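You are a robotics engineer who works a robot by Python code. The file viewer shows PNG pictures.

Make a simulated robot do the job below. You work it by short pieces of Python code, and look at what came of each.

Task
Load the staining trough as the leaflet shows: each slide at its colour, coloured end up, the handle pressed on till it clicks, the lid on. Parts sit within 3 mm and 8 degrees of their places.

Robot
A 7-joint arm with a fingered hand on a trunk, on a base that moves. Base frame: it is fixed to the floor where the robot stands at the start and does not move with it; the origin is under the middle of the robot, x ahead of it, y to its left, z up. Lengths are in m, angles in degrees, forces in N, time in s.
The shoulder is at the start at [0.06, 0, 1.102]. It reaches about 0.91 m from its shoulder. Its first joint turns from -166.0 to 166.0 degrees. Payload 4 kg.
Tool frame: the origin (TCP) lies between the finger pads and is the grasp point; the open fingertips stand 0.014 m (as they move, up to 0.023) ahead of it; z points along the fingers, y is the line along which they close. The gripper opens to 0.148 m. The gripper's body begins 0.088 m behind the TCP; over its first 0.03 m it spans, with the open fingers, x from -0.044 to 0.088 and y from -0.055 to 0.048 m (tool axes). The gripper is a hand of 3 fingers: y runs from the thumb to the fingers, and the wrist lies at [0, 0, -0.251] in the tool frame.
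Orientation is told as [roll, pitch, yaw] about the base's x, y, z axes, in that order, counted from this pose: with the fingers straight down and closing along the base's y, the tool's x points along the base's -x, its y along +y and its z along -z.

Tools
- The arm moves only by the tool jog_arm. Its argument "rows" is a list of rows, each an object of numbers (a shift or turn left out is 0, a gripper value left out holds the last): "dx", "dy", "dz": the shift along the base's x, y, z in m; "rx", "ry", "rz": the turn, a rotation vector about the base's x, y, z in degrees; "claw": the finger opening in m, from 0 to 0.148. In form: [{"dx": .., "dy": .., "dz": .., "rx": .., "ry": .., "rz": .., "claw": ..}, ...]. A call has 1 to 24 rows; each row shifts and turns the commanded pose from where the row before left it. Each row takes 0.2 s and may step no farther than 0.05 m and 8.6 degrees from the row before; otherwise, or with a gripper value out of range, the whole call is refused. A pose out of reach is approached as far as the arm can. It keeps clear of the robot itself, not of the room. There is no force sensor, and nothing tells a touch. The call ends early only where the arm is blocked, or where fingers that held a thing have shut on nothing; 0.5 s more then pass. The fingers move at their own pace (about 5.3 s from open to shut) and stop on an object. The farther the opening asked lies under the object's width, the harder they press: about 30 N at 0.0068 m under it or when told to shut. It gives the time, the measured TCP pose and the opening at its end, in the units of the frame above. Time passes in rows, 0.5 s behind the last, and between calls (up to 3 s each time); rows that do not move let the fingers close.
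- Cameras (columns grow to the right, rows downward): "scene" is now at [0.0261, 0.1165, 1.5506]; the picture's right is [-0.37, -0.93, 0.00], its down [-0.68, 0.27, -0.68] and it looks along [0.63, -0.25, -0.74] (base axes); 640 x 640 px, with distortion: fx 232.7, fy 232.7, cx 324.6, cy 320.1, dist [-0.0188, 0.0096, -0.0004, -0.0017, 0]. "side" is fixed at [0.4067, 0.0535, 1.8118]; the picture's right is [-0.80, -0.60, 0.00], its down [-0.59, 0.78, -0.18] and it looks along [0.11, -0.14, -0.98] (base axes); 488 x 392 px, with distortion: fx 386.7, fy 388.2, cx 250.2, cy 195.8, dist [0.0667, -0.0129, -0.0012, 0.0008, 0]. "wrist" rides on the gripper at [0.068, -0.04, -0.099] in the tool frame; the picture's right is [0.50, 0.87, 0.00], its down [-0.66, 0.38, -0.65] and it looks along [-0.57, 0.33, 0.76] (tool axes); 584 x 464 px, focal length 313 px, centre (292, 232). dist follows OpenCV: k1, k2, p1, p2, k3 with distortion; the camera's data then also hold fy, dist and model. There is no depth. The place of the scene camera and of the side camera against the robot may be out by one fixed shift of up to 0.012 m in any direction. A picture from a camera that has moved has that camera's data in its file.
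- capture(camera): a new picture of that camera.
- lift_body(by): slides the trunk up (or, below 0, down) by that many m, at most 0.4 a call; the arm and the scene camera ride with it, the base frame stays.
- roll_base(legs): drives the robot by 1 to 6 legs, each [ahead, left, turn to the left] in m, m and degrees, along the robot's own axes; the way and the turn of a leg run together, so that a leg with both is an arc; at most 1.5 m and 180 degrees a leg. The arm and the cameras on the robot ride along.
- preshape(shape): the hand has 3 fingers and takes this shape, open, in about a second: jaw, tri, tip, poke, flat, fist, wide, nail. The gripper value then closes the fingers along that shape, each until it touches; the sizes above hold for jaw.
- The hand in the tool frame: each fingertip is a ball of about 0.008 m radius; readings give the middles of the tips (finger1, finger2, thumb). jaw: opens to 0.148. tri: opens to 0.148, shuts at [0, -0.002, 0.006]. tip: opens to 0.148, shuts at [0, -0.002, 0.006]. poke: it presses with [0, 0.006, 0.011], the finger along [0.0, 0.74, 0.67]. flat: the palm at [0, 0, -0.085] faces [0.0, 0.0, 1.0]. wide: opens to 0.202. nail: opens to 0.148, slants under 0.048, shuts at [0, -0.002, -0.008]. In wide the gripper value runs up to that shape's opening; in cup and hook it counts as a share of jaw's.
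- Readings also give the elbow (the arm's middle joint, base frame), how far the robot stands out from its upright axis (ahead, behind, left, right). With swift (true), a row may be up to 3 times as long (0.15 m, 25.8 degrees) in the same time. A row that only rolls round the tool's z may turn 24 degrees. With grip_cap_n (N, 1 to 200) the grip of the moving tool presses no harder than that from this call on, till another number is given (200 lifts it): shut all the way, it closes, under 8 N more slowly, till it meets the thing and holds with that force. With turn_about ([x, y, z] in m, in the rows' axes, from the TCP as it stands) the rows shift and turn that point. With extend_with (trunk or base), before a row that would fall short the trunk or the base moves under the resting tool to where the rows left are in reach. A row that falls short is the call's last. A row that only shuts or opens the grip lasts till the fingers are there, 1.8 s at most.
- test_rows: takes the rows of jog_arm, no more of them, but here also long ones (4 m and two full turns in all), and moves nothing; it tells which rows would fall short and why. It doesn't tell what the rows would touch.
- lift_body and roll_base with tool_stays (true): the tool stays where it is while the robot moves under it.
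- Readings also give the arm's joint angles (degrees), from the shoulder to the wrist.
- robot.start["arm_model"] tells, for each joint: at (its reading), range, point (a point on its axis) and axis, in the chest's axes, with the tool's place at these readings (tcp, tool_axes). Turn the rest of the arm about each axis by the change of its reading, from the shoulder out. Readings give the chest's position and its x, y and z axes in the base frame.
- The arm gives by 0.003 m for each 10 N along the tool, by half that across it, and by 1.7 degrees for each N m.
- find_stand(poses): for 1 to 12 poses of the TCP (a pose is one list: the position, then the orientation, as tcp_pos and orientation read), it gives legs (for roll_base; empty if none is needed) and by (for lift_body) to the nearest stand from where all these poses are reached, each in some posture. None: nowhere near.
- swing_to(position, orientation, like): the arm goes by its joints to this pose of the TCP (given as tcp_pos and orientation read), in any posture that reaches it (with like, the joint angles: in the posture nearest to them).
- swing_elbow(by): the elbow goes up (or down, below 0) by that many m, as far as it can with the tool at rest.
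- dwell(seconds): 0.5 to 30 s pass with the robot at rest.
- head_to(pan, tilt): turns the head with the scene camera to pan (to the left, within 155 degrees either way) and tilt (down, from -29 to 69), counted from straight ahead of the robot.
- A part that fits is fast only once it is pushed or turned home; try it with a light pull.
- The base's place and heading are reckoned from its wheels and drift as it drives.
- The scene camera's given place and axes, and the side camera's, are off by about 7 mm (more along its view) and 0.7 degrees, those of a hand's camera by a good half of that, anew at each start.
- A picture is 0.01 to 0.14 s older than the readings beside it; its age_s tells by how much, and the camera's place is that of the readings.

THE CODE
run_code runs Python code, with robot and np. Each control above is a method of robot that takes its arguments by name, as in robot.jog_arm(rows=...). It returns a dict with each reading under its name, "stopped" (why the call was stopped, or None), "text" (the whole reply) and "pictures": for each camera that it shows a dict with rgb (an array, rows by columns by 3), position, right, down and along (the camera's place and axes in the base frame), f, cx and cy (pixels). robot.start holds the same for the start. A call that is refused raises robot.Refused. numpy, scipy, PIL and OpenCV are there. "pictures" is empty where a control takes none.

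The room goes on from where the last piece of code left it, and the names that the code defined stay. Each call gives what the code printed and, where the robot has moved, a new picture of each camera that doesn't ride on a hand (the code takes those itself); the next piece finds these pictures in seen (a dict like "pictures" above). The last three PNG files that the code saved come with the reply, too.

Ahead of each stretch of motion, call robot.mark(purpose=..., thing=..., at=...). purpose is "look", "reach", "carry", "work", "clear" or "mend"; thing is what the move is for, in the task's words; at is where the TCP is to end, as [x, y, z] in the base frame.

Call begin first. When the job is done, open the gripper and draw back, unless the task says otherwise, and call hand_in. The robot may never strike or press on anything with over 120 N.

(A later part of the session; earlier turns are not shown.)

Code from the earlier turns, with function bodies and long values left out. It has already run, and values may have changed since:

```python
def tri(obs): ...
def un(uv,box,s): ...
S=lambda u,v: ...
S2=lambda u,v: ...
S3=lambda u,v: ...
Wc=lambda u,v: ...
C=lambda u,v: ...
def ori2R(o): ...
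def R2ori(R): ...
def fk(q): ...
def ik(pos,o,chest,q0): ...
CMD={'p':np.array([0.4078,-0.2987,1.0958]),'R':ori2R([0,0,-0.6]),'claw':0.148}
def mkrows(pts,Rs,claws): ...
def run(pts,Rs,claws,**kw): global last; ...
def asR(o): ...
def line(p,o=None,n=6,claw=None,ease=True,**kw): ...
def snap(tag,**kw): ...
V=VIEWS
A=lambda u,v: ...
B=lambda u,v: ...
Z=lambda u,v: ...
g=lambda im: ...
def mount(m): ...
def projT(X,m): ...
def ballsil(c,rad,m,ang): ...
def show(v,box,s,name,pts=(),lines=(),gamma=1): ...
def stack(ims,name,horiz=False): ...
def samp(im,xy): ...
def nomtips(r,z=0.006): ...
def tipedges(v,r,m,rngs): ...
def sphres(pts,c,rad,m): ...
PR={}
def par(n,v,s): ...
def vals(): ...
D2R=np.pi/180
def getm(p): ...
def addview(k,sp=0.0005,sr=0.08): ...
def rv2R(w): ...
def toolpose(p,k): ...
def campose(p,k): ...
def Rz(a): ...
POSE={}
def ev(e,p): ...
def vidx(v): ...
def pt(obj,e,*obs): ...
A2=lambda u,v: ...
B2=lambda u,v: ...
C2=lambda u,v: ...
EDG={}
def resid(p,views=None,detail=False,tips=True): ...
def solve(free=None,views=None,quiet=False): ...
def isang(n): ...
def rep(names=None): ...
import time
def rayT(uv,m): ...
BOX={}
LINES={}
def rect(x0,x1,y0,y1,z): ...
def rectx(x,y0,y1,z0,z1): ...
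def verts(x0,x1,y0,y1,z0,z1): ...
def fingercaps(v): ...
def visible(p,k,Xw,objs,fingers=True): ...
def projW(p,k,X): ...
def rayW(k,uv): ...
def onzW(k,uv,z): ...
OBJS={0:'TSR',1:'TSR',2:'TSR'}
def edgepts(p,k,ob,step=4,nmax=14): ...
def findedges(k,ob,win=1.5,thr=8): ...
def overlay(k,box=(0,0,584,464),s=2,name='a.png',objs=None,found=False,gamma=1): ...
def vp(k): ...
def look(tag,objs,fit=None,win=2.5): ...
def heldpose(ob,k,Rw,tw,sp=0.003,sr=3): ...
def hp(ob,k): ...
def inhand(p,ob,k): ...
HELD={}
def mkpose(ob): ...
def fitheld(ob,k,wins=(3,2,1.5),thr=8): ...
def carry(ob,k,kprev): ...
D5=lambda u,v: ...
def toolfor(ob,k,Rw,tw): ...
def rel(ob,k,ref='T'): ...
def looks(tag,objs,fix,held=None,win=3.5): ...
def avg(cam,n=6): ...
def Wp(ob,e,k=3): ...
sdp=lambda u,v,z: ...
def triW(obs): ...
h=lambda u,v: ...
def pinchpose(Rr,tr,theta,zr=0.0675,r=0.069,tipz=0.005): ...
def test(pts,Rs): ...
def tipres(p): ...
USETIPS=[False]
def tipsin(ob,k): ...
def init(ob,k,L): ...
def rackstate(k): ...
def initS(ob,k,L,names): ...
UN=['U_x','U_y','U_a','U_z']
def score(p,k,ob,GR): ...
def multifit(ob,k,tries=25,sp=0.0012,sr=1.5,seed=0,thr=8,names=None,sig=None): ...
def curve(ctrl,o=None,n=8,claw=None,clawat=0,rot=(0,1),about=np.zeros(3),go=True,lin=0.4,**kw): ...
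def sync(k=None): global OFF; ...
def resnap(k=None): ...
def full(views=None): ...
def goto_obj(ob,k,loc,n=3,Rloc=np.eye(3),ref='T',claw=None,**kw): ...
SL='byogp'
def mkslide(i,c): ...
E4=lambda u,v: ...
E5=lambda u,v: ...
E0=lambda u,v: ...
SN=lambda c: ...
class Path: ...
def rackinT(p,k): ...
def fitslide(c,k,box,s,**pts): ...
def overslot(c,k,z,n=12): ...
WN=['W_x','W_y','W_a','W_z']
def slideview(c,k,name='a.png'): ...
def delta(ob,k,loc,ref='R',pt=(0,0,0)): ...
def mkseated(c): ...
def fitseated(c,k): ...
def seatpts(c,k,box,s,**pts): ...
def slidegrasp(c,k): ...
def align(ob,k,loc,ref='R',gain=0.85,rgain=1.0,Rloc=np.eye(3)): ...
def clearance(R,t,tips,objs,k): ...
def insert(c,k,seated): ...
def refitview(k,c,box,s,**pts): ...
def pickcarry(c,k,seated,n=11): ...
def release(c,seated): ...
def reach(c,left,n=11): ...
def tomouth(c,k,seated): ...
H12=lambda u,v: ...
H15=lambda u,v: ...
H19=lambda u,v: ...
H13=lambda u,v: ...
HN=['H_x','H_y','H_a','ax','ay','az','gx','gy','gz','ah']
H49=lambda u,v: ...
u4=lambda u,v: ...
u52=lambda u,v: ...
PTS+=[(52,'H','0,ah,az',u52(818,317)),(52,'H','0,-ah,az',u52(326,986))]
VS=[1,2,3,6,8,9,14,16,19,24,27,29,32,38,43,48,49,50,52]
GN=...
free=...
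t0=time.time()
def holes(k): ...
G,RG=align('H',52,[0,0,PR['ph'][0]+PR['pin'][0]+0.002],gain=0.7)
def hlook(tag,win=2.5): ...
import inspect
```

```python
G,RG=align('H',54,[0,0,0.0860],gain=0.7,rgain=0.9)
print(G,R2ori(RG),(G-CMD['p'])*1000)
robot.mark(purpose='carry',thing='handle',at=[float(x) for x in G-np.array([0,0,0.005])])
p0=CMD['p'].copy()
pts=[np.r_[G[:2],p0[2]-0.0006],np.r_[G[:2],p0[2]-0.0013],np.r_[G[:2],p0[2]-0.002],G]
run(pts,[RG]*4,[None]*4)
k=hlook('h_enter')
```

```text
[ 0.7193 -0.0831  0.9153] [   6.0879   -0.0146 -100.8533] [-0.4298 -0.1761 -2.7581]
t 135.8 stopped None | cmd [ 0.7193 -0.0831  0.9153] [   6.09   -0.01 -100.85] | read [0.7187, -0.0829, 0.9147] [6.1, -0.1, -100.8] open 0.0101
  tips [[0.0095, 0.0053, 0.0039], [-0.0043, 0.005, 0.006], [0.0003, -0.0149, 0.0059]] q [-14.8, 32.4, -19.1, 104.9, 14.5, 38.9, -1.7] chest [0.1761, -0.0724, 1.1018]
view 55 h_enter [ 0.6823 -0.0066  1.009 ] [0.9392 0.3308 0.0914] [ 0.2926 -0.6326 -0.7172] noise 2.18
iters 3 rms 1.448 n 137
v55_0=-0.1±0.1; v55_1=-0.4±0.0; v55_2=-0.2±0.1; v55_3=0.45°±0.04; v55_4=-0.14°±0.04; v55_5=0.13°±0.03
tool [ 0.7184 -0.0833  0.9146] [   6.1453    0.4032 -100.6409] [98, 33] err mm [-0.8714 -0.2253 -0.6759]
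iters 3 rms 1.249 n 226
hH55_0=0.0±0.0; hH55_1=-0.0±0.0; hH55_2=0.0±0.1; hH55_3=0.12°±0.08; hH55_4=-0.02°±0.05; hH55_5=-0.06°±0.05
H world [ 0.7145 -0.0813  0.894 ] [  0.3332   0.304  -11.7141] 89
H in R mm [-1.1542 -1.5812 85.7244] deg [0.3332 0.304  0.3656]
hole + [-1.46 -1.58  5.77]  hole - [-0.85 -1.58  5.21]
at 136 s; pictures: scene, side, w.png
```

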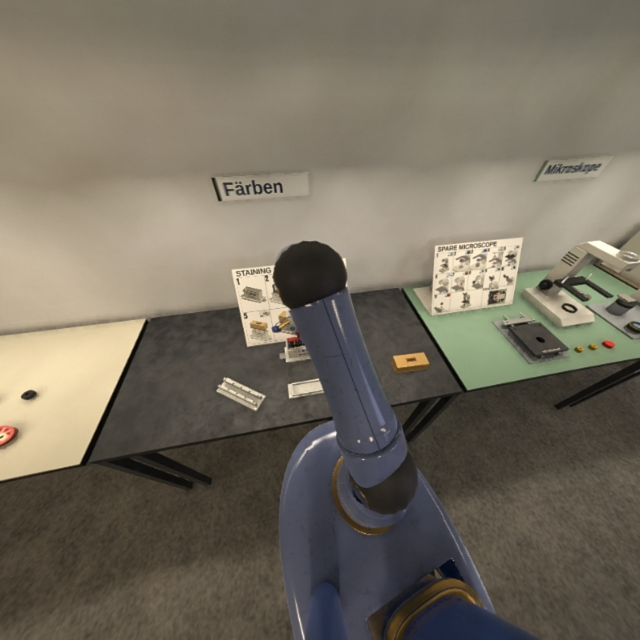

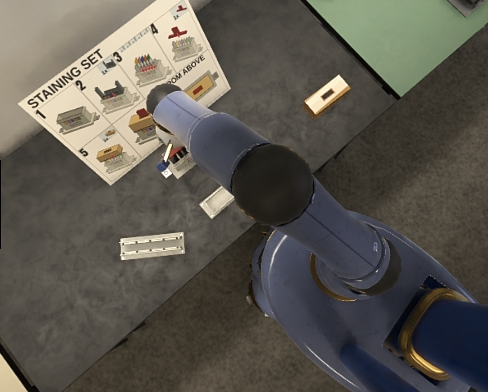

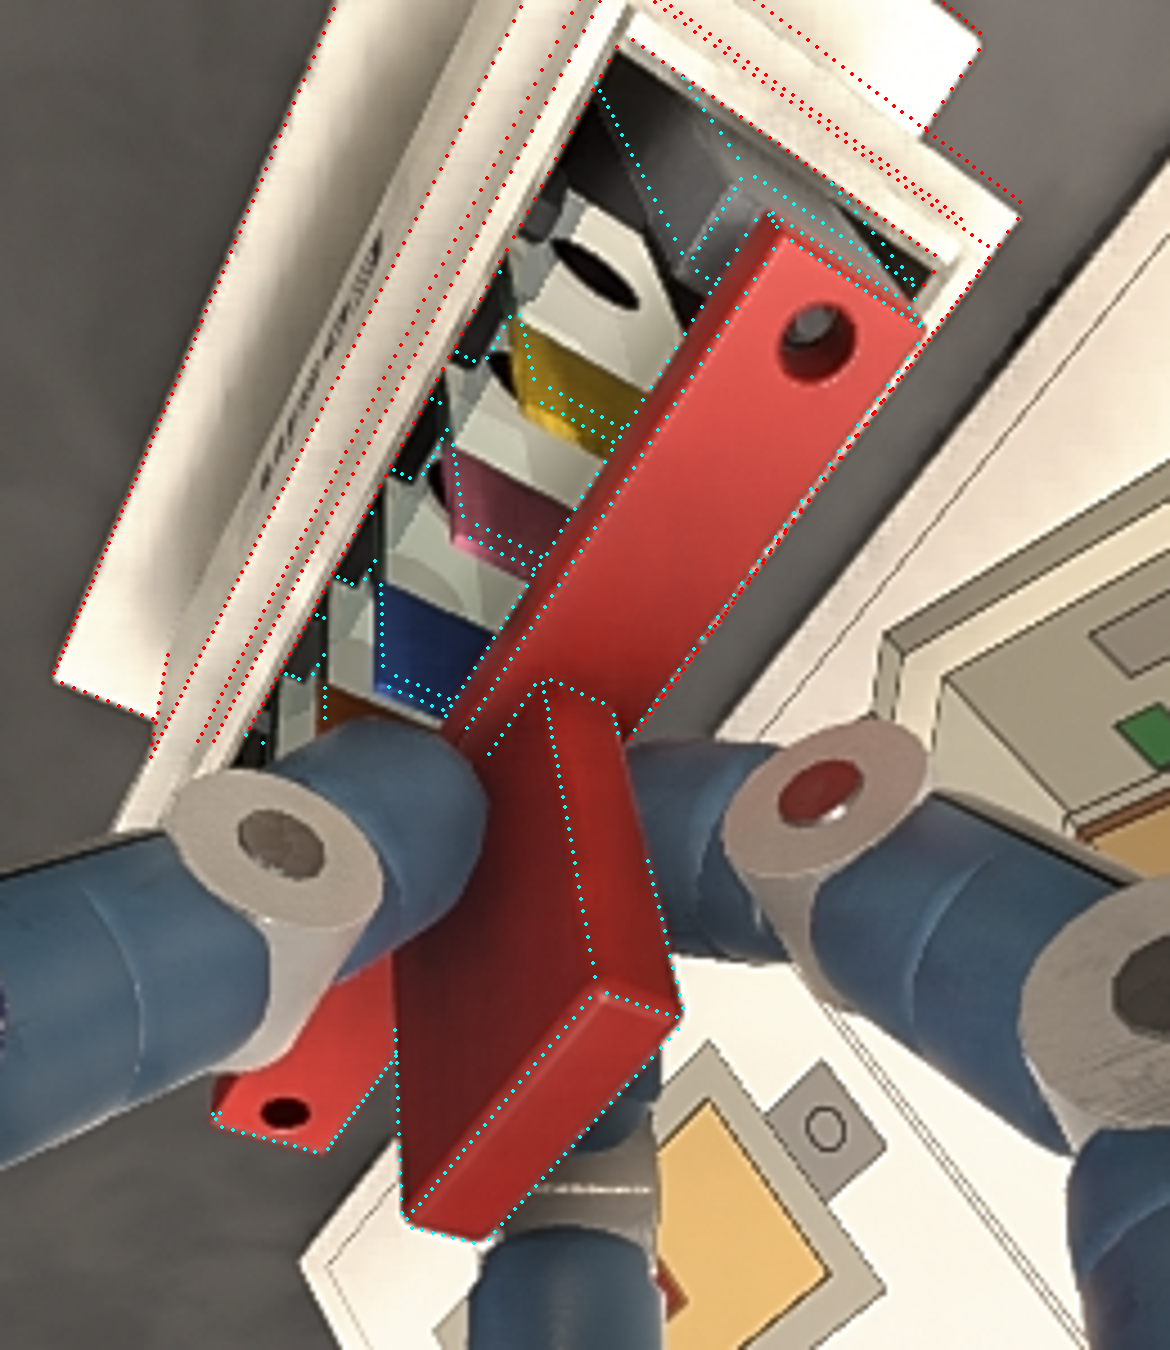

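```python
print([ (n,PR[n]) for n in PR if n.startswith('W_')])
k=55
box=(170,20,430,320);s=4.5
im1=show(V[54],(270,20,410,140),8,None);im2=show(V[55],(270,20,410,140),8,None);stack([im1,im2],'a.png')
print(LINES['T'])
print(LINES['R'])
```

```text
[('W_x', [np.float64(-0.0006421162344329637), 0, 0.001]), ('W_y', [np.float64(0.00046367107614863517), 0, 0.001]), ('W_a', [np.float64(0.003478619118460733), 0, 0.01]), ('W_z', [np.float64(0.008958625666302974), 0.0095, 0.001])]
[('-bx,-by,bz', 'bx,-by,bz'), ('bx,-by,bz', 'bx,by,bz'), ('bx,by,bz', '-bx,by,bz'), ('-bx,by,bz', '-bx,-by,bz'), ('-tx,-ty,th-ch', 'tx,-ty,th-ch'), ('tx,-ty,th-ch', 'tx,ty,th-ch'), ('tx,ty,th-ch', '-tx,ty,th-ch'), ('-tx,ty,th-ch', '-tx,-ty,th-ch'), ('-tx+tw,-ty+tw,th', 'tx-tw,-ty+tw,th'), ('tx-tw,-ty+tw,th', 'tx-tw,ty-tw,th'), ('tx-tw,ty-tw,th', '-tx+tw,ty-tw,th'), ('-tx+tw,ty-tw,th', '-tx+tw,-ty+tw,th'), ('-tx-lw,-ty-lw,lz', 'tx+lw,-ty-lw,lz'), ('tx+lw,-ty-lw,lz', 'tx+lw,ty+lw,lz'), ('tx+lw,ty+lw,lz', '-tx-lw,ty+lw,lz'), ('-tx-lw,ty+lw,lz', '-tx-lw,-ty-lw,lz'), ('-tabx,-taby,tabz', 'tabx,-taby,tabz'), ('tabx,-taby,tabz', 'tabx,taby,tabz'), ('tabx,taby,tabz', '-tabx,taby,tabz'), ('-tabx,taby,tabz', '-tabx,-taby,tabz'), ('-tx,-ty,bz', '-tx,-ty,lz'), ('-tx,ty,bz', '-tx,ty,lz'), ('tx,-ty,bz', 'tx,-ty,lz'), ('tx,ty,bz', 'tx,ty,lz'), ('-tx,-ty,lz', 'tx,-ty,lz'), ('tx,-ty,lz', 'tx,ty,lz'), ('tx,ty,lz', '-tx,ty,lz'), ('-tx,ty,lz', '-tx,-ty,lz'), ('tx-tw,-ty+tw,tf', 'tx-tw,ty-tw,tf'), ('-tx-.0003,-2*pitch-pw,pz0', '-tx-.0003,-2*pitch+pw,pz0'), ('-tx-.0003,-2*pitch+pw,pz0', '-tx-.0003,-2*pitch+pw,pz1'), ('-tx-.0003,-2*pitch+pw,pz1', '-tx-.0003,-2*pitch-pw,pz1'), ('-tx-.0003,-2*pitch-pw,pz1', '-tx-.0003,-2*pitch-pw,pz0'), ('-tx-.0003,-1*pitch-pw,pz0', '-tx-.0003,-1*pitch+pw,pz0'), ('-tx-.0003,-1*pitch+pw,pz0',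 '-tx-.0003,-1*pitch+pw,pz1'), ('-tx-.0003,-1*pitch+pw,pz1', '-tx-.0003,-1*pitch-pw,pz1'), ('-tx-.0003,-1*pitch-pw,pz1', '-tx-.0003,-1*pitch-pw,pz0'), ('-tx-.0003,0*pitch-pw,pz0', '-tx-.0003,0*pitch+pw,pz0'), ('-tx-.0003,0*pitch+pw,pz0', '-tx-.0003,0*pitch+pw,pz1'), ('-tx-.0003,0*pitch+pw,pz1', '-tx-.0003,0*pitch-pw,pz1'), ('-tx-.0003,0*pitch-pw,pz1', '-tx-.0003,0*pitch-pw,pz0'), ('-tx-.0003,1*pitch-pw,pz0', '-tx-.0003,1*pitch+pw,pz0'), ('-tx-.0003,1*pitch+pw,pz0', '-tx-.0003,1*pitch+pw,pz1'), ('-tx-.0003,1*pitch+pw,pz1', '-tx-.0003,1*pitch-pw,pz1'), ('-tx-.0003,1*pitch-pw,pz1', '-tx-.0003,1*pitch-pw,pz0'), ('-tx-.0003,2*pitch-pw,pz0', '-tx-.0003,2*pitch+pw,pz0'), ('-tx-.0003,2*pitch+pw,pz0', '-tx-.0003,2*pitch+pw,pz1'), ('-tx-.0003,2*pitch+pw,pz1', '-tx-.0003,2*pitch-pw,pz1'), ('-tx-.0003,2*pitch-pw,pz1', '-tx-.0003,2*pitch-pw,pz0')]
[('-px,py0,ph', 'px,py0,ph'), ('px,py0,ph', 'px,py1,ph'), ('px,py1,ph', '-px,py1,ph'), ('-px,py1,ph', '-px,py0,ph'), ('-px,-py1,ph', 'px,-py1,ph'), ('px,-py1,ph', 'px,-py0,ph'), ('px,-py0,ph', '-px,-py0,ph'), ('-px,-py0,ph', '-px,-py1,ph'), ('-wx1,-wy,wh', '-wx0,-wy,wh'), ('-wx0,-wy,wh', '-wx0,wy,wh'), ('-wx0,wy,wh', '-wx1,wy,wh'), ('-wx1,wy,wh', '-wx1,-wy,wh'), ('wx0,-wy,wh', 'wx1,-wy,wh'), ('wx1,-wy,wh', 'wx1,wy,wh'), ('wx1,wy,wh', 'wx0,wy,wh'), ('wx0,wy,wh', 'wx0,-wy,wh'), ('-px,py0,fh', '-px,py0,ph'), ('-px,py1,fh', '-px,py1,ph'), ('px,py0,fh', 'px,py0,ph'), ('px,py1,fh', 'px,py1,ph'), ('-px,-py1,fh', '-px,-py1,ph'), ('-px,-py0,fh', '-px,-py0,ph'), ('px,-py1,fh', 'px,-py1,ph'), ('px,-py0,fh', 'px,-py0,ph'), ('kx0,-1.5*pitch-kw,kh', 'kx1,-1.5*pitch-kw,kh'), ('kx1,-1.5*pitch-kw,kh', 'kx1,-1.5*pitch+kw,kh'), ('kx1,-1.5*pitch+kw,kh', 'kx0,-1.5*pitch+kw,kh'), ('kx0,-1.5*pitch+kw,kh', 'kx0,-1.5*pitch-kw,kh'), ('-kx1,-1.5*pitch-kw,kh', '-kx0,-1.5*pitch-kw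,kh'), ('-kx0,-1.5*pitch-kw,kh', '-kx0,-1.5*pitch+kw,kh'), ('-kx0,-1.5*pitch+kw,kh', '-kx1,-1.5*pitch+kw,kh'), ('-kx1,-1.5*pitch+kw,kh', '-kx1,-1.5*pitch-kw,kh'), ('kx0,-0.5*pitch-kw,kh', 'kx1,-0.5*pitch-kw,kh'), ('kx1,-0.5*pitch-kw,kh', 'kx1,-0.5*pitch+kw,kh'), ('kx1,-0.5*pitch+kw,kh', 'kx0,-0.5*pitch+kw,kh'), ('kx0,-0.5*pitch+kw,kh', 'kx0,-0.5*pitch-kw,kh'), ('-kx1,-0.5*pitch-kw,kh', '-kx0,-0.5*pitch-kw,kh'), ('-kx0,-0.5*pitch-kw,kh', '-kx0,-0.5*pitch+kw,kh'), ('-kx0,-0.5*pitch+kw,kh', '-kx1,-0.5*pitch+kw,kh'), ('-kx1,-0.5*pitch+kw,kh', '-kx1,-0.5*pitch-kw,kh'), ('kx0,0.5*pitch-kw,kh', 'kx1,0.5*pitch-kw,kh'), ('kx1,0.5*pitch-kw,kh', 'kx1,0.5*pitch+kw,kh'), ('kx1,0.5*pitch+kw,kh', 'kx0,0.5*pitch+kw,kh'), ('kx0,0.5*pitch+kw,kh', 'kx0,0.5*pitch-kw,kh'), ('-kx1,0.5*pitch-kw,kh', '-kx0,0.5*pitch-kw,kh'), ('-kx0,0.5*pitch-kw,kh', '-kx0,0.5*pitch+kw,kh'), ('-kx0,0.5*pitch+kw,kh', '-kx1,0.5*pitch+kw,kh'), ('-kx1,0.5*pitch+kw,kh', '-kx1,0.5*pitch-kw,kh'), ('kx0,1.5*pitch-kw,kh', 'kx1,1.5*pitch-kw,kh'), ('kx1,1.5*pitch-kw,kh', 'kx1,1.5*pitch+kw,kh'), ('kx1,1.5*pitch+kw,kh', 'kx0,1.5*pitch+kw,kh'), ('kx0,1.5*pitch+kw,kh', 'kx0,1.5*pitch-kw,kh'), ('-kx1,1.5*pitch-kw,kh', '-kx0,1.5*pitch-kw,kh'), ('-kx0,1.5*pitch-kw,kh', '-kx0,1.5*pitch+kw,kh'), ('-kx0,1.5*pitch+kw,kh', '-kx1,1.5*pitch+kw,kh'), ('-kx1,1.5*pitch+kw,kh', '-kx1,1.5*pitch-kw,kh'), ('-wx1,-2*pitch-rpw,rz0', '-wx1,-2*pitch+rpw,rz0'), ('-wx1,-2*pitch+rpw,rz0', '-wx1,-2*pitch+rpw,rz1'), ('-wx1,-2*pitch-rpw,rz1', '-wx1,-2*pitch-rpw,rz0'), ('-wx1,-1*pitch-rpw,rz0', '-wx1,-1*pitch+rpw,rz0'), ('-wx1,-1*pitch+rpw,rz0', '-wx1,-1*pitch+rpw,rz1'), ('-wx1,-1*pitch-rpw,rz1', '-wx1,-1*pitch-rpw,rz0'), ('-wx1,0*pitch-rpw,rz0', '-wx1,0*pitch+rpw,rz0'), ('-wx1,0*pitch+rpw,rz0', '-wx1,0*pitch+rpw,rz1'), ('-wx1,0*pitch-rpw,rz1', '-wx1,0*pitch-rpw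,rz0'), ('-wx1,1*pitch-rpw,rz0', '-wx1,1*pitch+rpw,rz0'), ('-wx1,1*pitch+rpw,rz0', '-wx1,1*pitch+rpw,rz1'), ('-wx1,1*pitch-rpw,rz1', '-wx1,1*pitch-rpw,rz0'), ('-wx1,2*pitch-rpw,rz0', '-wx1,2*pitch+rpw,rz0'), ('-wx1,2*pitch+rpw,rz0', '-wx1,2*pitch+rpw,rz1'), ('-wx1,2*pitch-rpw,rz1', '-wx1,2*pitch-rpw,rz0'), ('-wx1,-fy,0', '-wx1,fy,0'), ('-wx1,-fy,fh', 'wx1,-fy,fh'), ('-wx1,fy,fh', 'wx1,fy,fh'), ('wx1,-fy,fh', 'wx1,-wy,fh'), ('-wx1,-fy,fh', '-wx1,-wy,fh'), ('wx1,-2*pitch-rpw,rz0', 'wx1,-2*pitch+rpw,rz0'), ('wx1,-2*pitch+rpw,rz0', 'wx1,-2*pitch+rpw,rz1'), ('wx1,-2*pitch+rpw,rz1', 'wx1,-2*pitch-rpw,rz1'), ('wx1,-2*pitch-rpw,rz1', 'wx1,-2*pitch-rpw,rz0'), ('wx1,-1*pitch-rpw,rz0', 'wx1,-1*pitch+rpw,rz0'), ('wx1,-1*pitch+rpw,rz0', 'wx1,-1*pitch+rpw,rz1'), ('wx1,-1*pitch+rpw,rz1', 'wx1,-1*pitch-rpw,rz1'), ('wx1,-1*pitch-rpw,rz1', 'wx1,-1*pitch-rpw,rz0'), ('wx1,0*pitch-rpw,rz0', 'wx1,0*pitch+rpw,rz0'), ('wx1,0*pitch+rpw,rz0', 'wx1,0*pitch+rpw,rz1'), ('wx1,0*pitch+rpw,rz1', 'wx1,0*pitch-rpw,rz1'), ('wx1,0*pitch-rpw,rz1', 'wx1,0*pitch-rpw,rz0'), ('wx1,1*pitch-rpw,rz0', 'wx1,1*pitch+rpw,rz0'), ('wx1,1*pitch+rpw,rz0', 'wx1,1*pitch+rpw,rz1'), ('wx1,1*pitch+rpw,rz1', 'wx1,1*pitch-rpw,rz1'), ('wx1,1*pitch-rpw,rz1', 'wx1,1*pitch-rpw,rz0'), ('wx1,2*pitch-rpw,rz0', 'wx1,2*pitch+rpw,rz0'), ('wx1,2*pitch+rpw,rz0', 'wx1,2*pitch+rpw,rz1'), ('wx1,2*pitch+rpw,rz1', 'wx1,2*pitch-rpw,rz1'), ('wx1,2*pitch-rpw,rz1', 'wx1,2*pitch-rpw,rz0'), ('wx1,-fy,0', 'wx1,fy,0'), ('wx1,-wy,fh', 'wx1,-wy,wh'), ('wx1,wy,fh', 'wx1,wy,wh')]
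at 136 s; pictures: a.png
```

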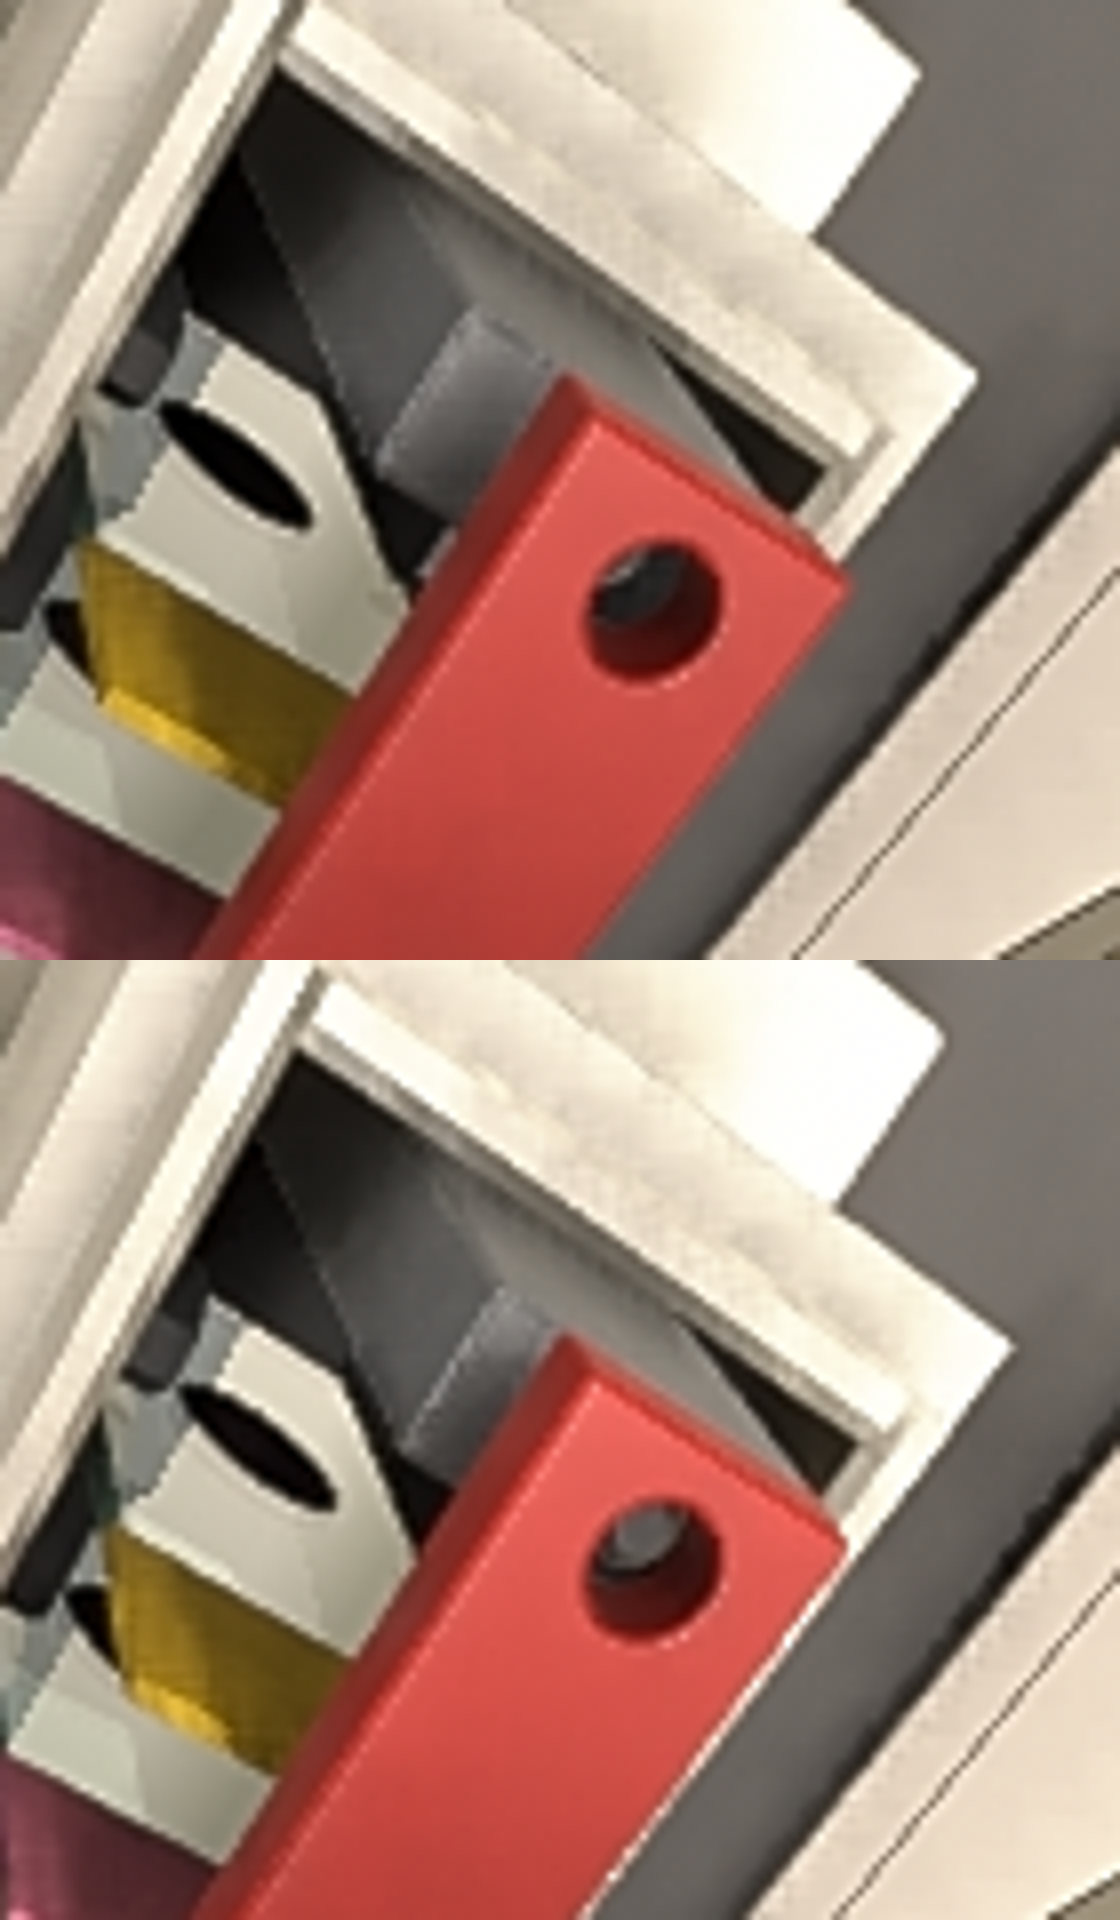

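```python
def refit(k,kp,fix='TR',wins=(2,1.5,1.2)):
    for a,b in zip(vp(k),vp(kp)): PR[a][0]=PR[b][0]
    for w in wins:
        n=[findedges(k,o,w) for o in fix];solve(vp(k),[k],quiet=w!=wins[-1])
    rep(vp(k));R,t=toolpose(vals(),k);print('tool',t,R2ori(R),n,'err mm',(t-CMD['p'])*1000)
k=55
EDG.pop((k,'T'));EDG.pop((k,'R'))
for a,b in zip(vp(k),vp(54)): PR[a][0]=PR[b][0];PR[a][1]=PR[b][0]
initS('T',k,[('tx+lw,ty+lw,lz',un((1018,387),(270,20),8)),('-bx,-by,bz',un((53,678),(170,20),4.5))],vp(k));rep(vp(k))
for w in (1.5,1.2):
    n=[findedges(k,o,w) for o in 'TR'];solve(vp(k),[k])
rep(vp(k));print(n);fitheld('H',k,(2,1.2));rel('H',k,'R');holes(k)
overlay(k,(170,20,430,320),4.5,'w.png')
```

```text
iters 3 rms 1.038 n 99
v55_0=-0.3±0.2; v55_1=0.9±0.2; v55_2=0.2±0.3; v55_3=0.06°±0.08; v55_4=-0.18°±0.08; v55_5=0.07°±0.07
iters 3 rms 1.056 n 263
iters 3 rms 1.004 n 262
v55_0=0.1±0.0; v55_1=1.1±0.0; v55_2=0.1±0.1; v55_3=0.03°±0.03; v55_4=-0.12°±0.04; v55_5=0.01°±0.03
[119, 48]
iters 3 rms 1.002 n 262
hH55_0=0.0±0.0; hH55_1=-0.0±0.0; hH55_2=0.0±0.1; hH55_3=0.12°±0.08; hH55_4=-0.02°±0.05; hH55_5=-0.06°±0.05
H world [ 0.7147 -0.08    0.8943] [ -0.0864   0.2402 -11.8321] 89
H in R mm [-1.2402 -0.2904 85.9407] deg [-0.0864  0.2402  0.2476]
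hole + [-1.45 -0.29  5.64]  hole - [-1.03 -0.29  5.78]
at 136 s; pictures: w.png
```

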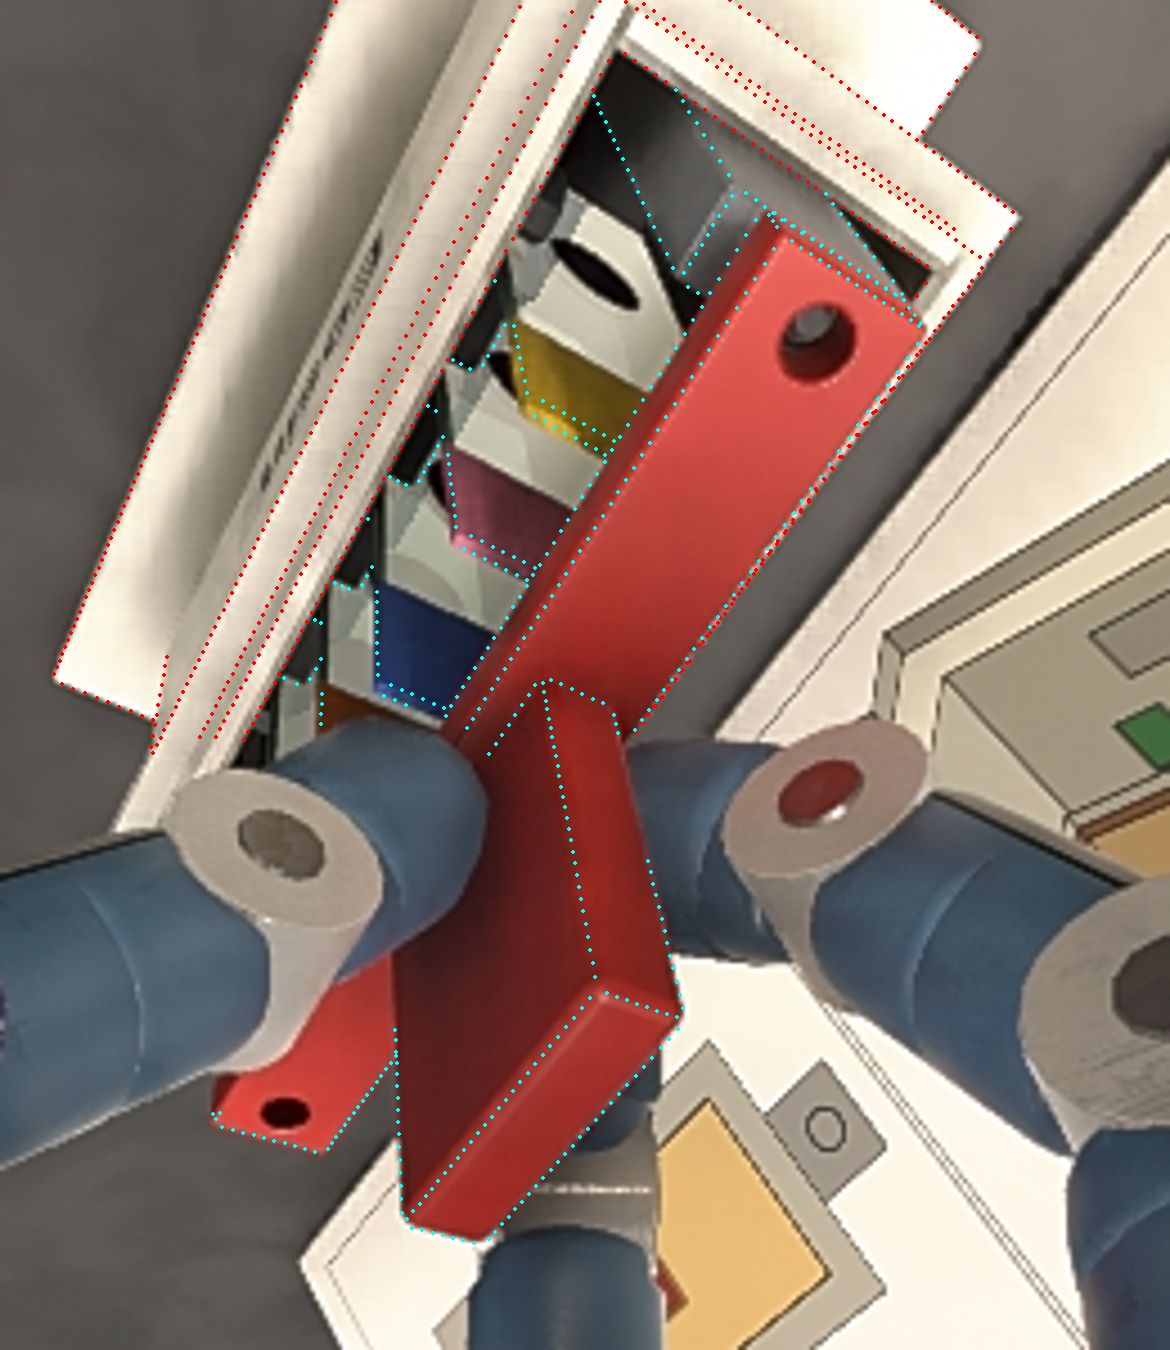

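```python
def looks(tag,objs,fix,held=None,win=3.5):
    snap(tag);k=len(V)-1;addview(k);OBJS[k]=objs
    for a,b in zip(vp(k),vp(k-1)): PR[a][0]=PR[b][0];PR[a][1]=0.7*PR[b][0]
    if held: carry(held,k,max(j for o,j in HELD if o==held))
    for w in (win,win,2,1.5):
        n=[findedges(k,o,w) for o in fix];solve(vp(k),[k],quiet=w!=1.5)
    rep(vp(k));R,t=toolpose(vals(),k);print('tool',t,R2ori(R),n,'err mm',(t-CMD['p'])*1000);return k
G,RG=align('H',55,[0,0,0.0820],gain=0.5,rgain=0.5)
print((G-CMD['p'])*1000)
p0=CMD['p'].copy()
pts=[np.r_[G[:2],p0[2]+(G[2]-p0[2])*a] for a in (0.1,0.35,0.65,1)]
run(pts,[RG]*4,[None]*4)
k=hlook('h_down')
```

```text
[ 0.5873 -0.0024 -3.9327]
t 136.8 stopped None | cmd [ 0.7199 -0.0831  0.9113] [   6.21    0.03 -100.98] | read [0.7188, -0.0823, 0.9113] [6.1, -0.1, -100.8] open 0.0101
  tips [[0.0095, 0.0053, 0.0039], [-0.0043, 0.005, 0.006], [0.0003, -0.0149, 0.0059]] q [-14.7, 32.9, -18.9, 105.0, 14.7, 38.4, -1.8] chest [0.1761, -0.0724, 1.1018]
view 56 h_down [ 0.6835 -0.0057  1.0055] [0.9394 0.3304 0.0909] [ 0.2922 -0.6338 -0.7162] noise 5.79
iters 3 rms 1.089 n 164
v56_0=-0.3±0.0; v56_1=0.7±0.0; v56_2=-0.2±0.1; v56_3=0.02°±0.03; v56_4=-0.15°±0.04; v56_5=0.04°±0.03
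tool [ 0.7189 -0.0816  0.9111] [   6.2461   -0.0645 -100.7431] [117, 41] err mm [-0.9916  1.5381 -0.2172]
iters 3 rms 1.092 n 252
hH56_0=-0.0±0.0; hH56_1=0.0±0.0; hH56_2=0.0±0.1; hH56_3=-0.19°±0.08; hH56_4=-0.01°±0.05; hH56_5=-0.01°±0.05
H world [ 0.7151 -0.0797  0.8905] [ -0.1376   0.0088 -11.8107] 88
H in R mm [-0.9173  0.0772 82.2225] deg [-0.1376  0.0088  0.269 ]
hole + [-1.14  0.08  1.88]  hole - [-0.69  0.08  2.11]
at 137 s; pictures: scene, side, w.png
```

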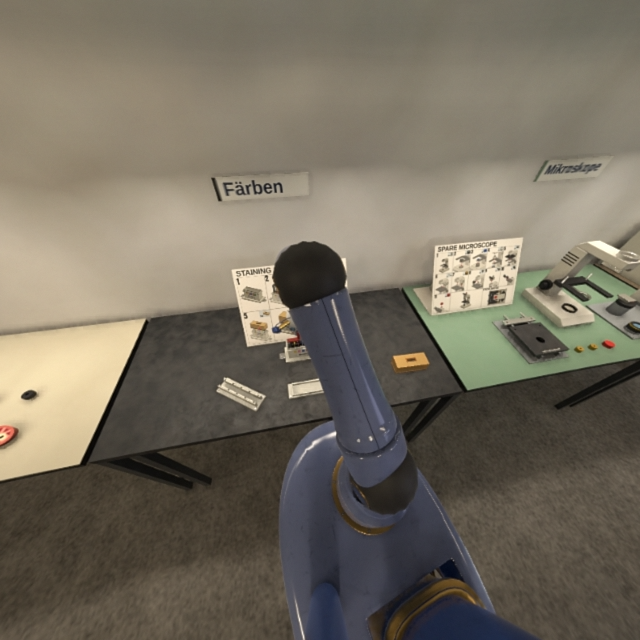

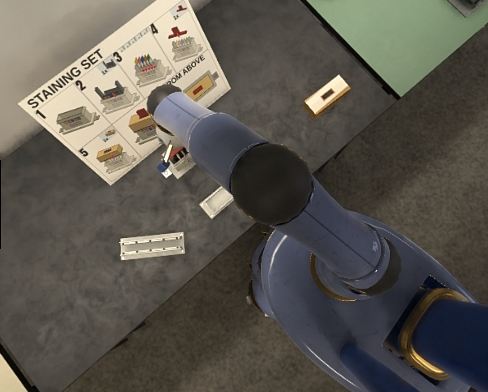

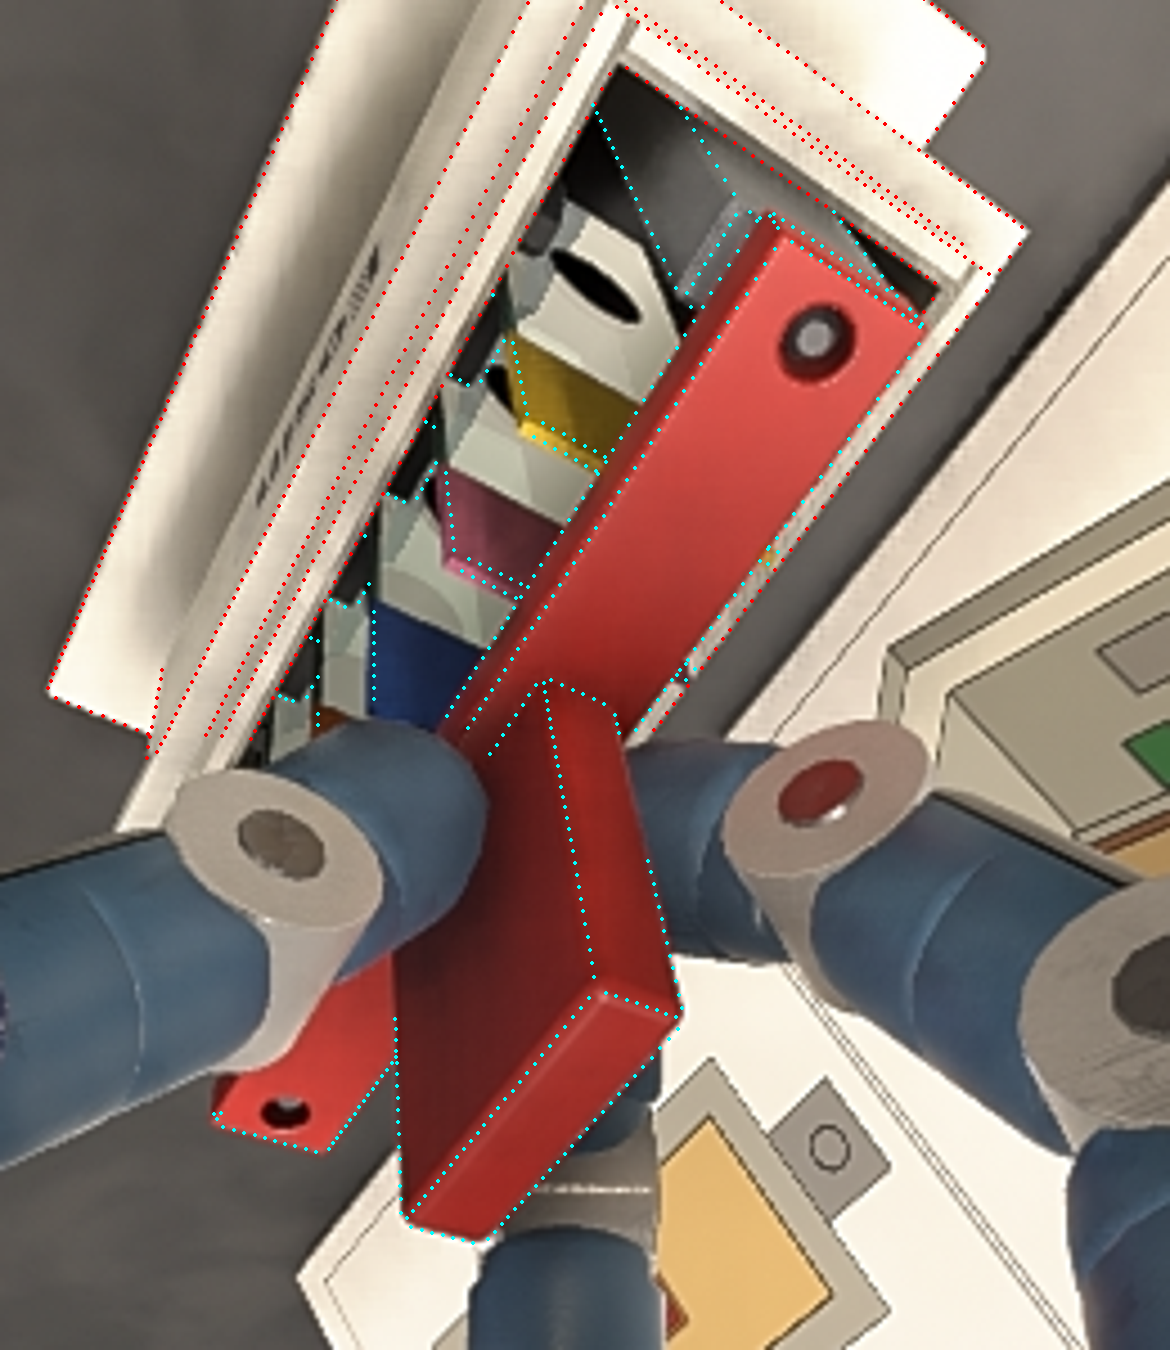

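```python
tipsin('H',56)
for o in 'ybogp': rel(o,56,'R')
print({n:round(PR[n][0]*1000,2) for n in PR if n in('sl','sw','sh','st','ph')})
G=CMD['p']+np.array([0.0003,0,-0.0075])
robot.mark(purpose='work',thing='handle',at=[float(x) for x in CMD['p']+np.array([0,0,-0.002])])
line(G,None,6,ease=False)
k=hlook('h_press');tipsin('H',k)
```

```text
tips in H [[9.6, 8.6, 17.3], [9.8, -5.2, 15.1], [-10.1, -1.0, 13.1]]
y in R mm [-0.3834 29.8055  1.2259] deg [0.3211 0.     0.    ]
b in R mm [ 0.5316 -0.2242  1.8068] deg [ 0.7272  0.     -0.    ]
o in R mm [  0.7204 -15.097    1.8065] deg [-0.0136  0.     -0.    ]
g in R mm [  0.72   -29.9525   1.2901] deg [0.4745 0.     0.    ]
p in R mm [ 0.1293 15.0713  1.1479] deg [-0.5123  0.      0.    ]
{'ph': np.float64(80.23), 'sw': np.float64(13.22), 'st': np.float64(0.7), 'sl': np.float64(76.71)}
t 138.2 stopped None | cmd [ 0.7202 -0.0831  0.9038] [   6.21    0.03 -100.98] | read [0.7192, -0.0824, 0.9083] [6.3, 0.0, -100.8] open 0.0107
  tips [[0.0095, 0.0053, 0.0039], [-0.0043, 0.005, 0.006], [-0.0003, -0.0156, 0.0045]] q [-14.5, 33.4, -18.7, 104.9, 14.9, 37.9, -2.0] chest [0.1756, -0.0706, 1.1022]
view 57 h_press [ 0.683  -0.0073  1.0013] [0.9388 0.3314 0.0943] [ 0.2953 -0.6331 -0.7156] noise 2.38
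iters 3 rms 1.091 n 164
v57_0=0.3±0.0; v57_1=1.2±0.0; v57_2=0.5±0.1; v57_3=-0.04°±0.04; v57_4=-0.18°±0.04; v57_5=0.01°±0.03
tool [ 0.7196 -0.0819  0.9083] [   6.4715   -0.0338 -100.7462] [118, 40] err mm [-0.5716  1.2003  4.4719]
iters 4 rms 1.295 n 262
hH57_0=-0.0±0.0; hH57_1=0.1±0.0; hH57_2=-0.6±0.1; hH57_3=-0.52°±0.08; hH57_4=0.04°±0.06; hH57_5=-0.16°±0.06
H world [ 0.7161 -0.0801  0.8883] [ -0.0708  -0.7384 -11.6528] 98
H in R mm [ 0.1316 -0.11   79.9785] deg [-0.0708 -0.7384  0.4269]
hole + [-0.23 -0.11 -0.31]  hole - [ 0.49 -0.11 -0.19]  
tips in H [[9.6, 8.6, 16.6], [9.7, -5.2, 14.5], [-11.0, -1.6, 13.9]]
at 138 s; pictures: scene, side, w.png
```

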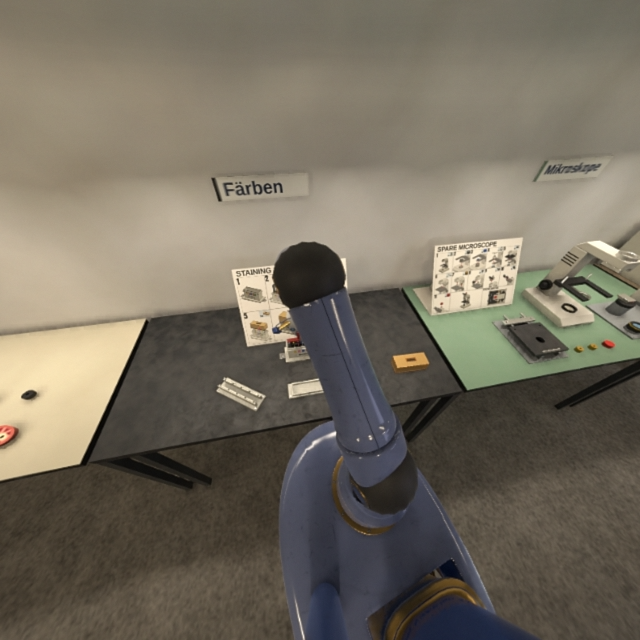

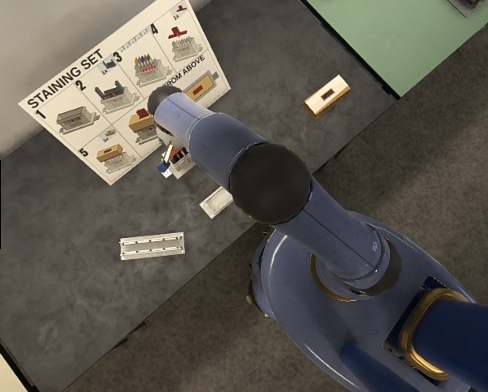

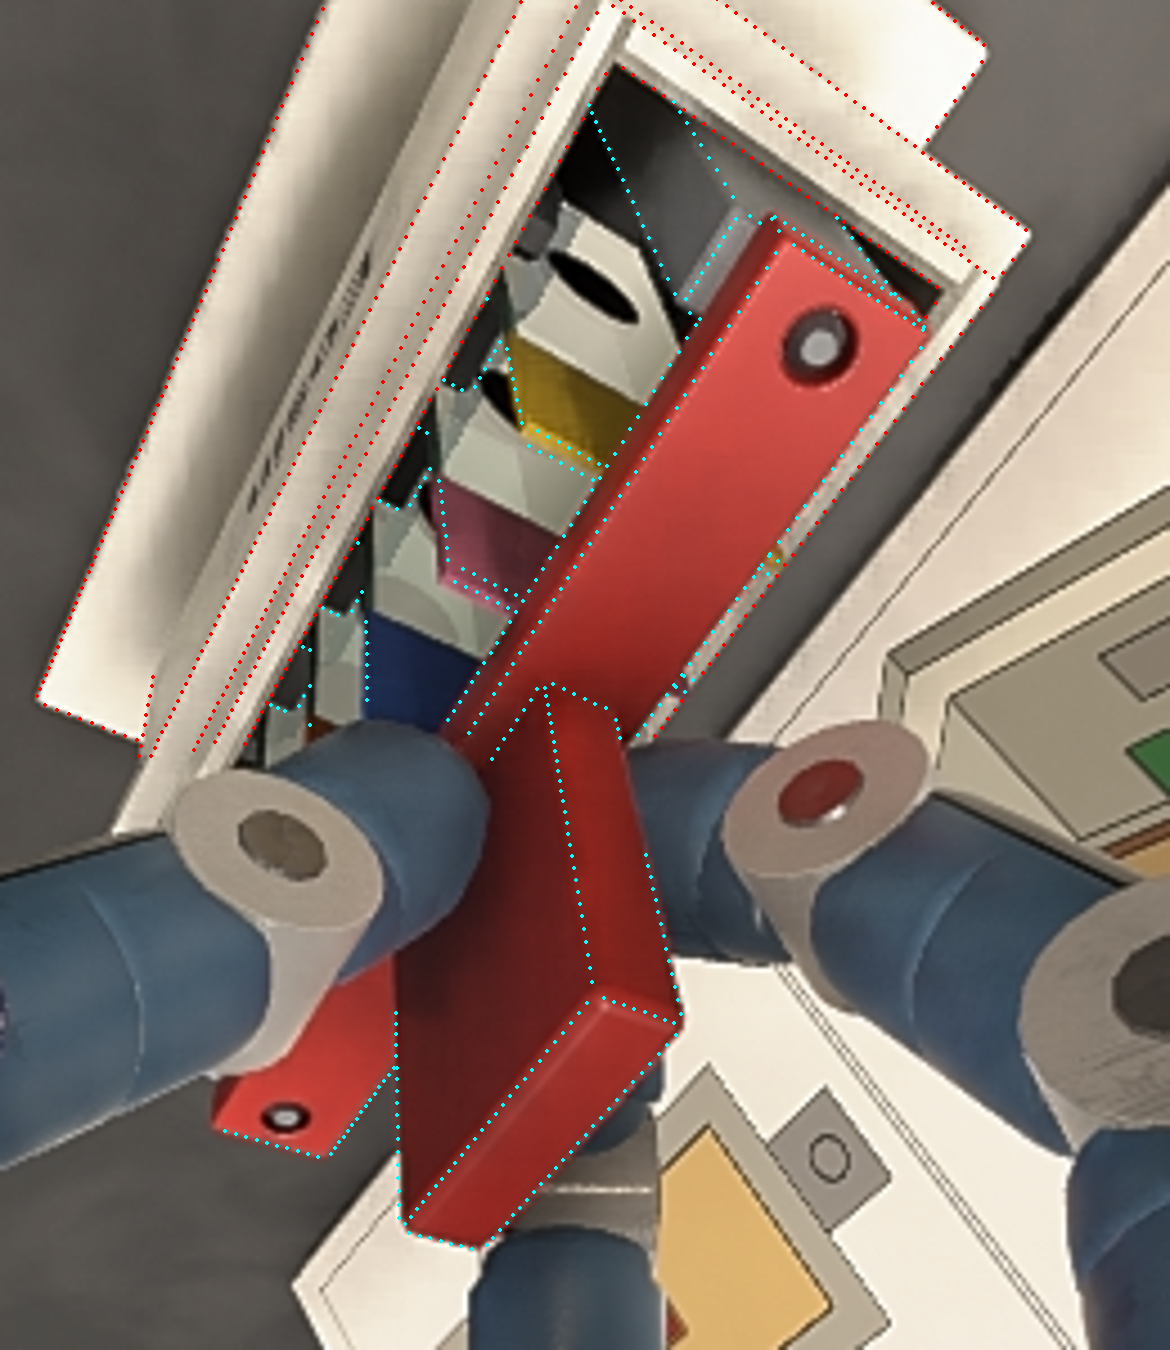

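```python
p0=CMD['p'].copy()
zs=[-0.001,-0.002,-0.002,-0.002,0.001,0.004,0.006,0.0075,0.009]
robot.mark(purpose='work',thing='handle',at=[float(x) for x in p0+np.array([0,0,0.009])])
run([p0+np.array([0,0,z]) for z in zs],[CMD['R']]*len(zs),[None]*len(zs))
k=looks('h_pull','TRbyogpH','T','H',win=2.5);fitheld('H',k,(2,1.2));rel('H',k,'R');holes(k);tipsin('H',k)
overlay(k,(170,20,430,320),4.5,'w.png')
im1=show(V[57],(270,20,410,140),8,None);im2=show(V[k],(270,20,410,140),8,None);stack([im1,im2],'a.png')
```

```text
t 140.3 stopped None | cmd [ 0.7202 -0.0831  0.9128] [   6.21    0.03 -100.98] | read [0.7205, -0.0833, 0.9119] [6.0, -0.1, -100.8] open 0.0102
  tips [[0.0095, 0.0053, 0.0039], [-0.0043, 0.005, 0.006], [-0.0002, -0.0158, 0.0057]] q [-14.5, 33.0, -18.8, 104.4, 14.6, 38.8, -1.7] chest [0.1745, -0.0725, 1.1023]
view 58 h_pull [ 0.6845 -0.0059  1.0059] [0.9394 0.33   0.0925] [ 0.2927 -0.6321 -0.7175] noise 1.12
iters 2 rms 0.57 n 120
v58_0=0.6±0.1; v58_1=0.6±0.0; v58_2=0.4±0.1; v58_3=-0.03°±0.04; v58_4=-0.15°±0.04; v58_5=0.05°±0.03
tool [ 0.7211 -0.0821  0.9122] [   6.212    -0.0356 -100.7405] [114] err mm [ 0.9221  0.9539 -0.6171]
iters 3 rms 0.95 n 211
hH58_0=0.1±0.0; hH58_1=0.1±0.0; hH58_2=0.5±0.1; hH58_3=0.61°±0.08; hH58_4=-0.74°±0.05; hH58_5=-0.22°±0.05
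H world [ 0.7173 -0.0806  0.8918] [ -0.849    0.1174 -11.5108] 91
H in R mm [ 1.4614 -0.2524 83.4309] deg [-0.849   0.1174  0.5689]
hole + [ 0.98 -0.26  2.49]  hole - [ 1.94 -0.25  3.91]  
tips in H [[9.5, 8.5, 17.3], [9.6, -5.3, 15.0], [-11.1, -1.4, 13.0]]
at 140 s; pictures: scene, side, w.png, a.png
```

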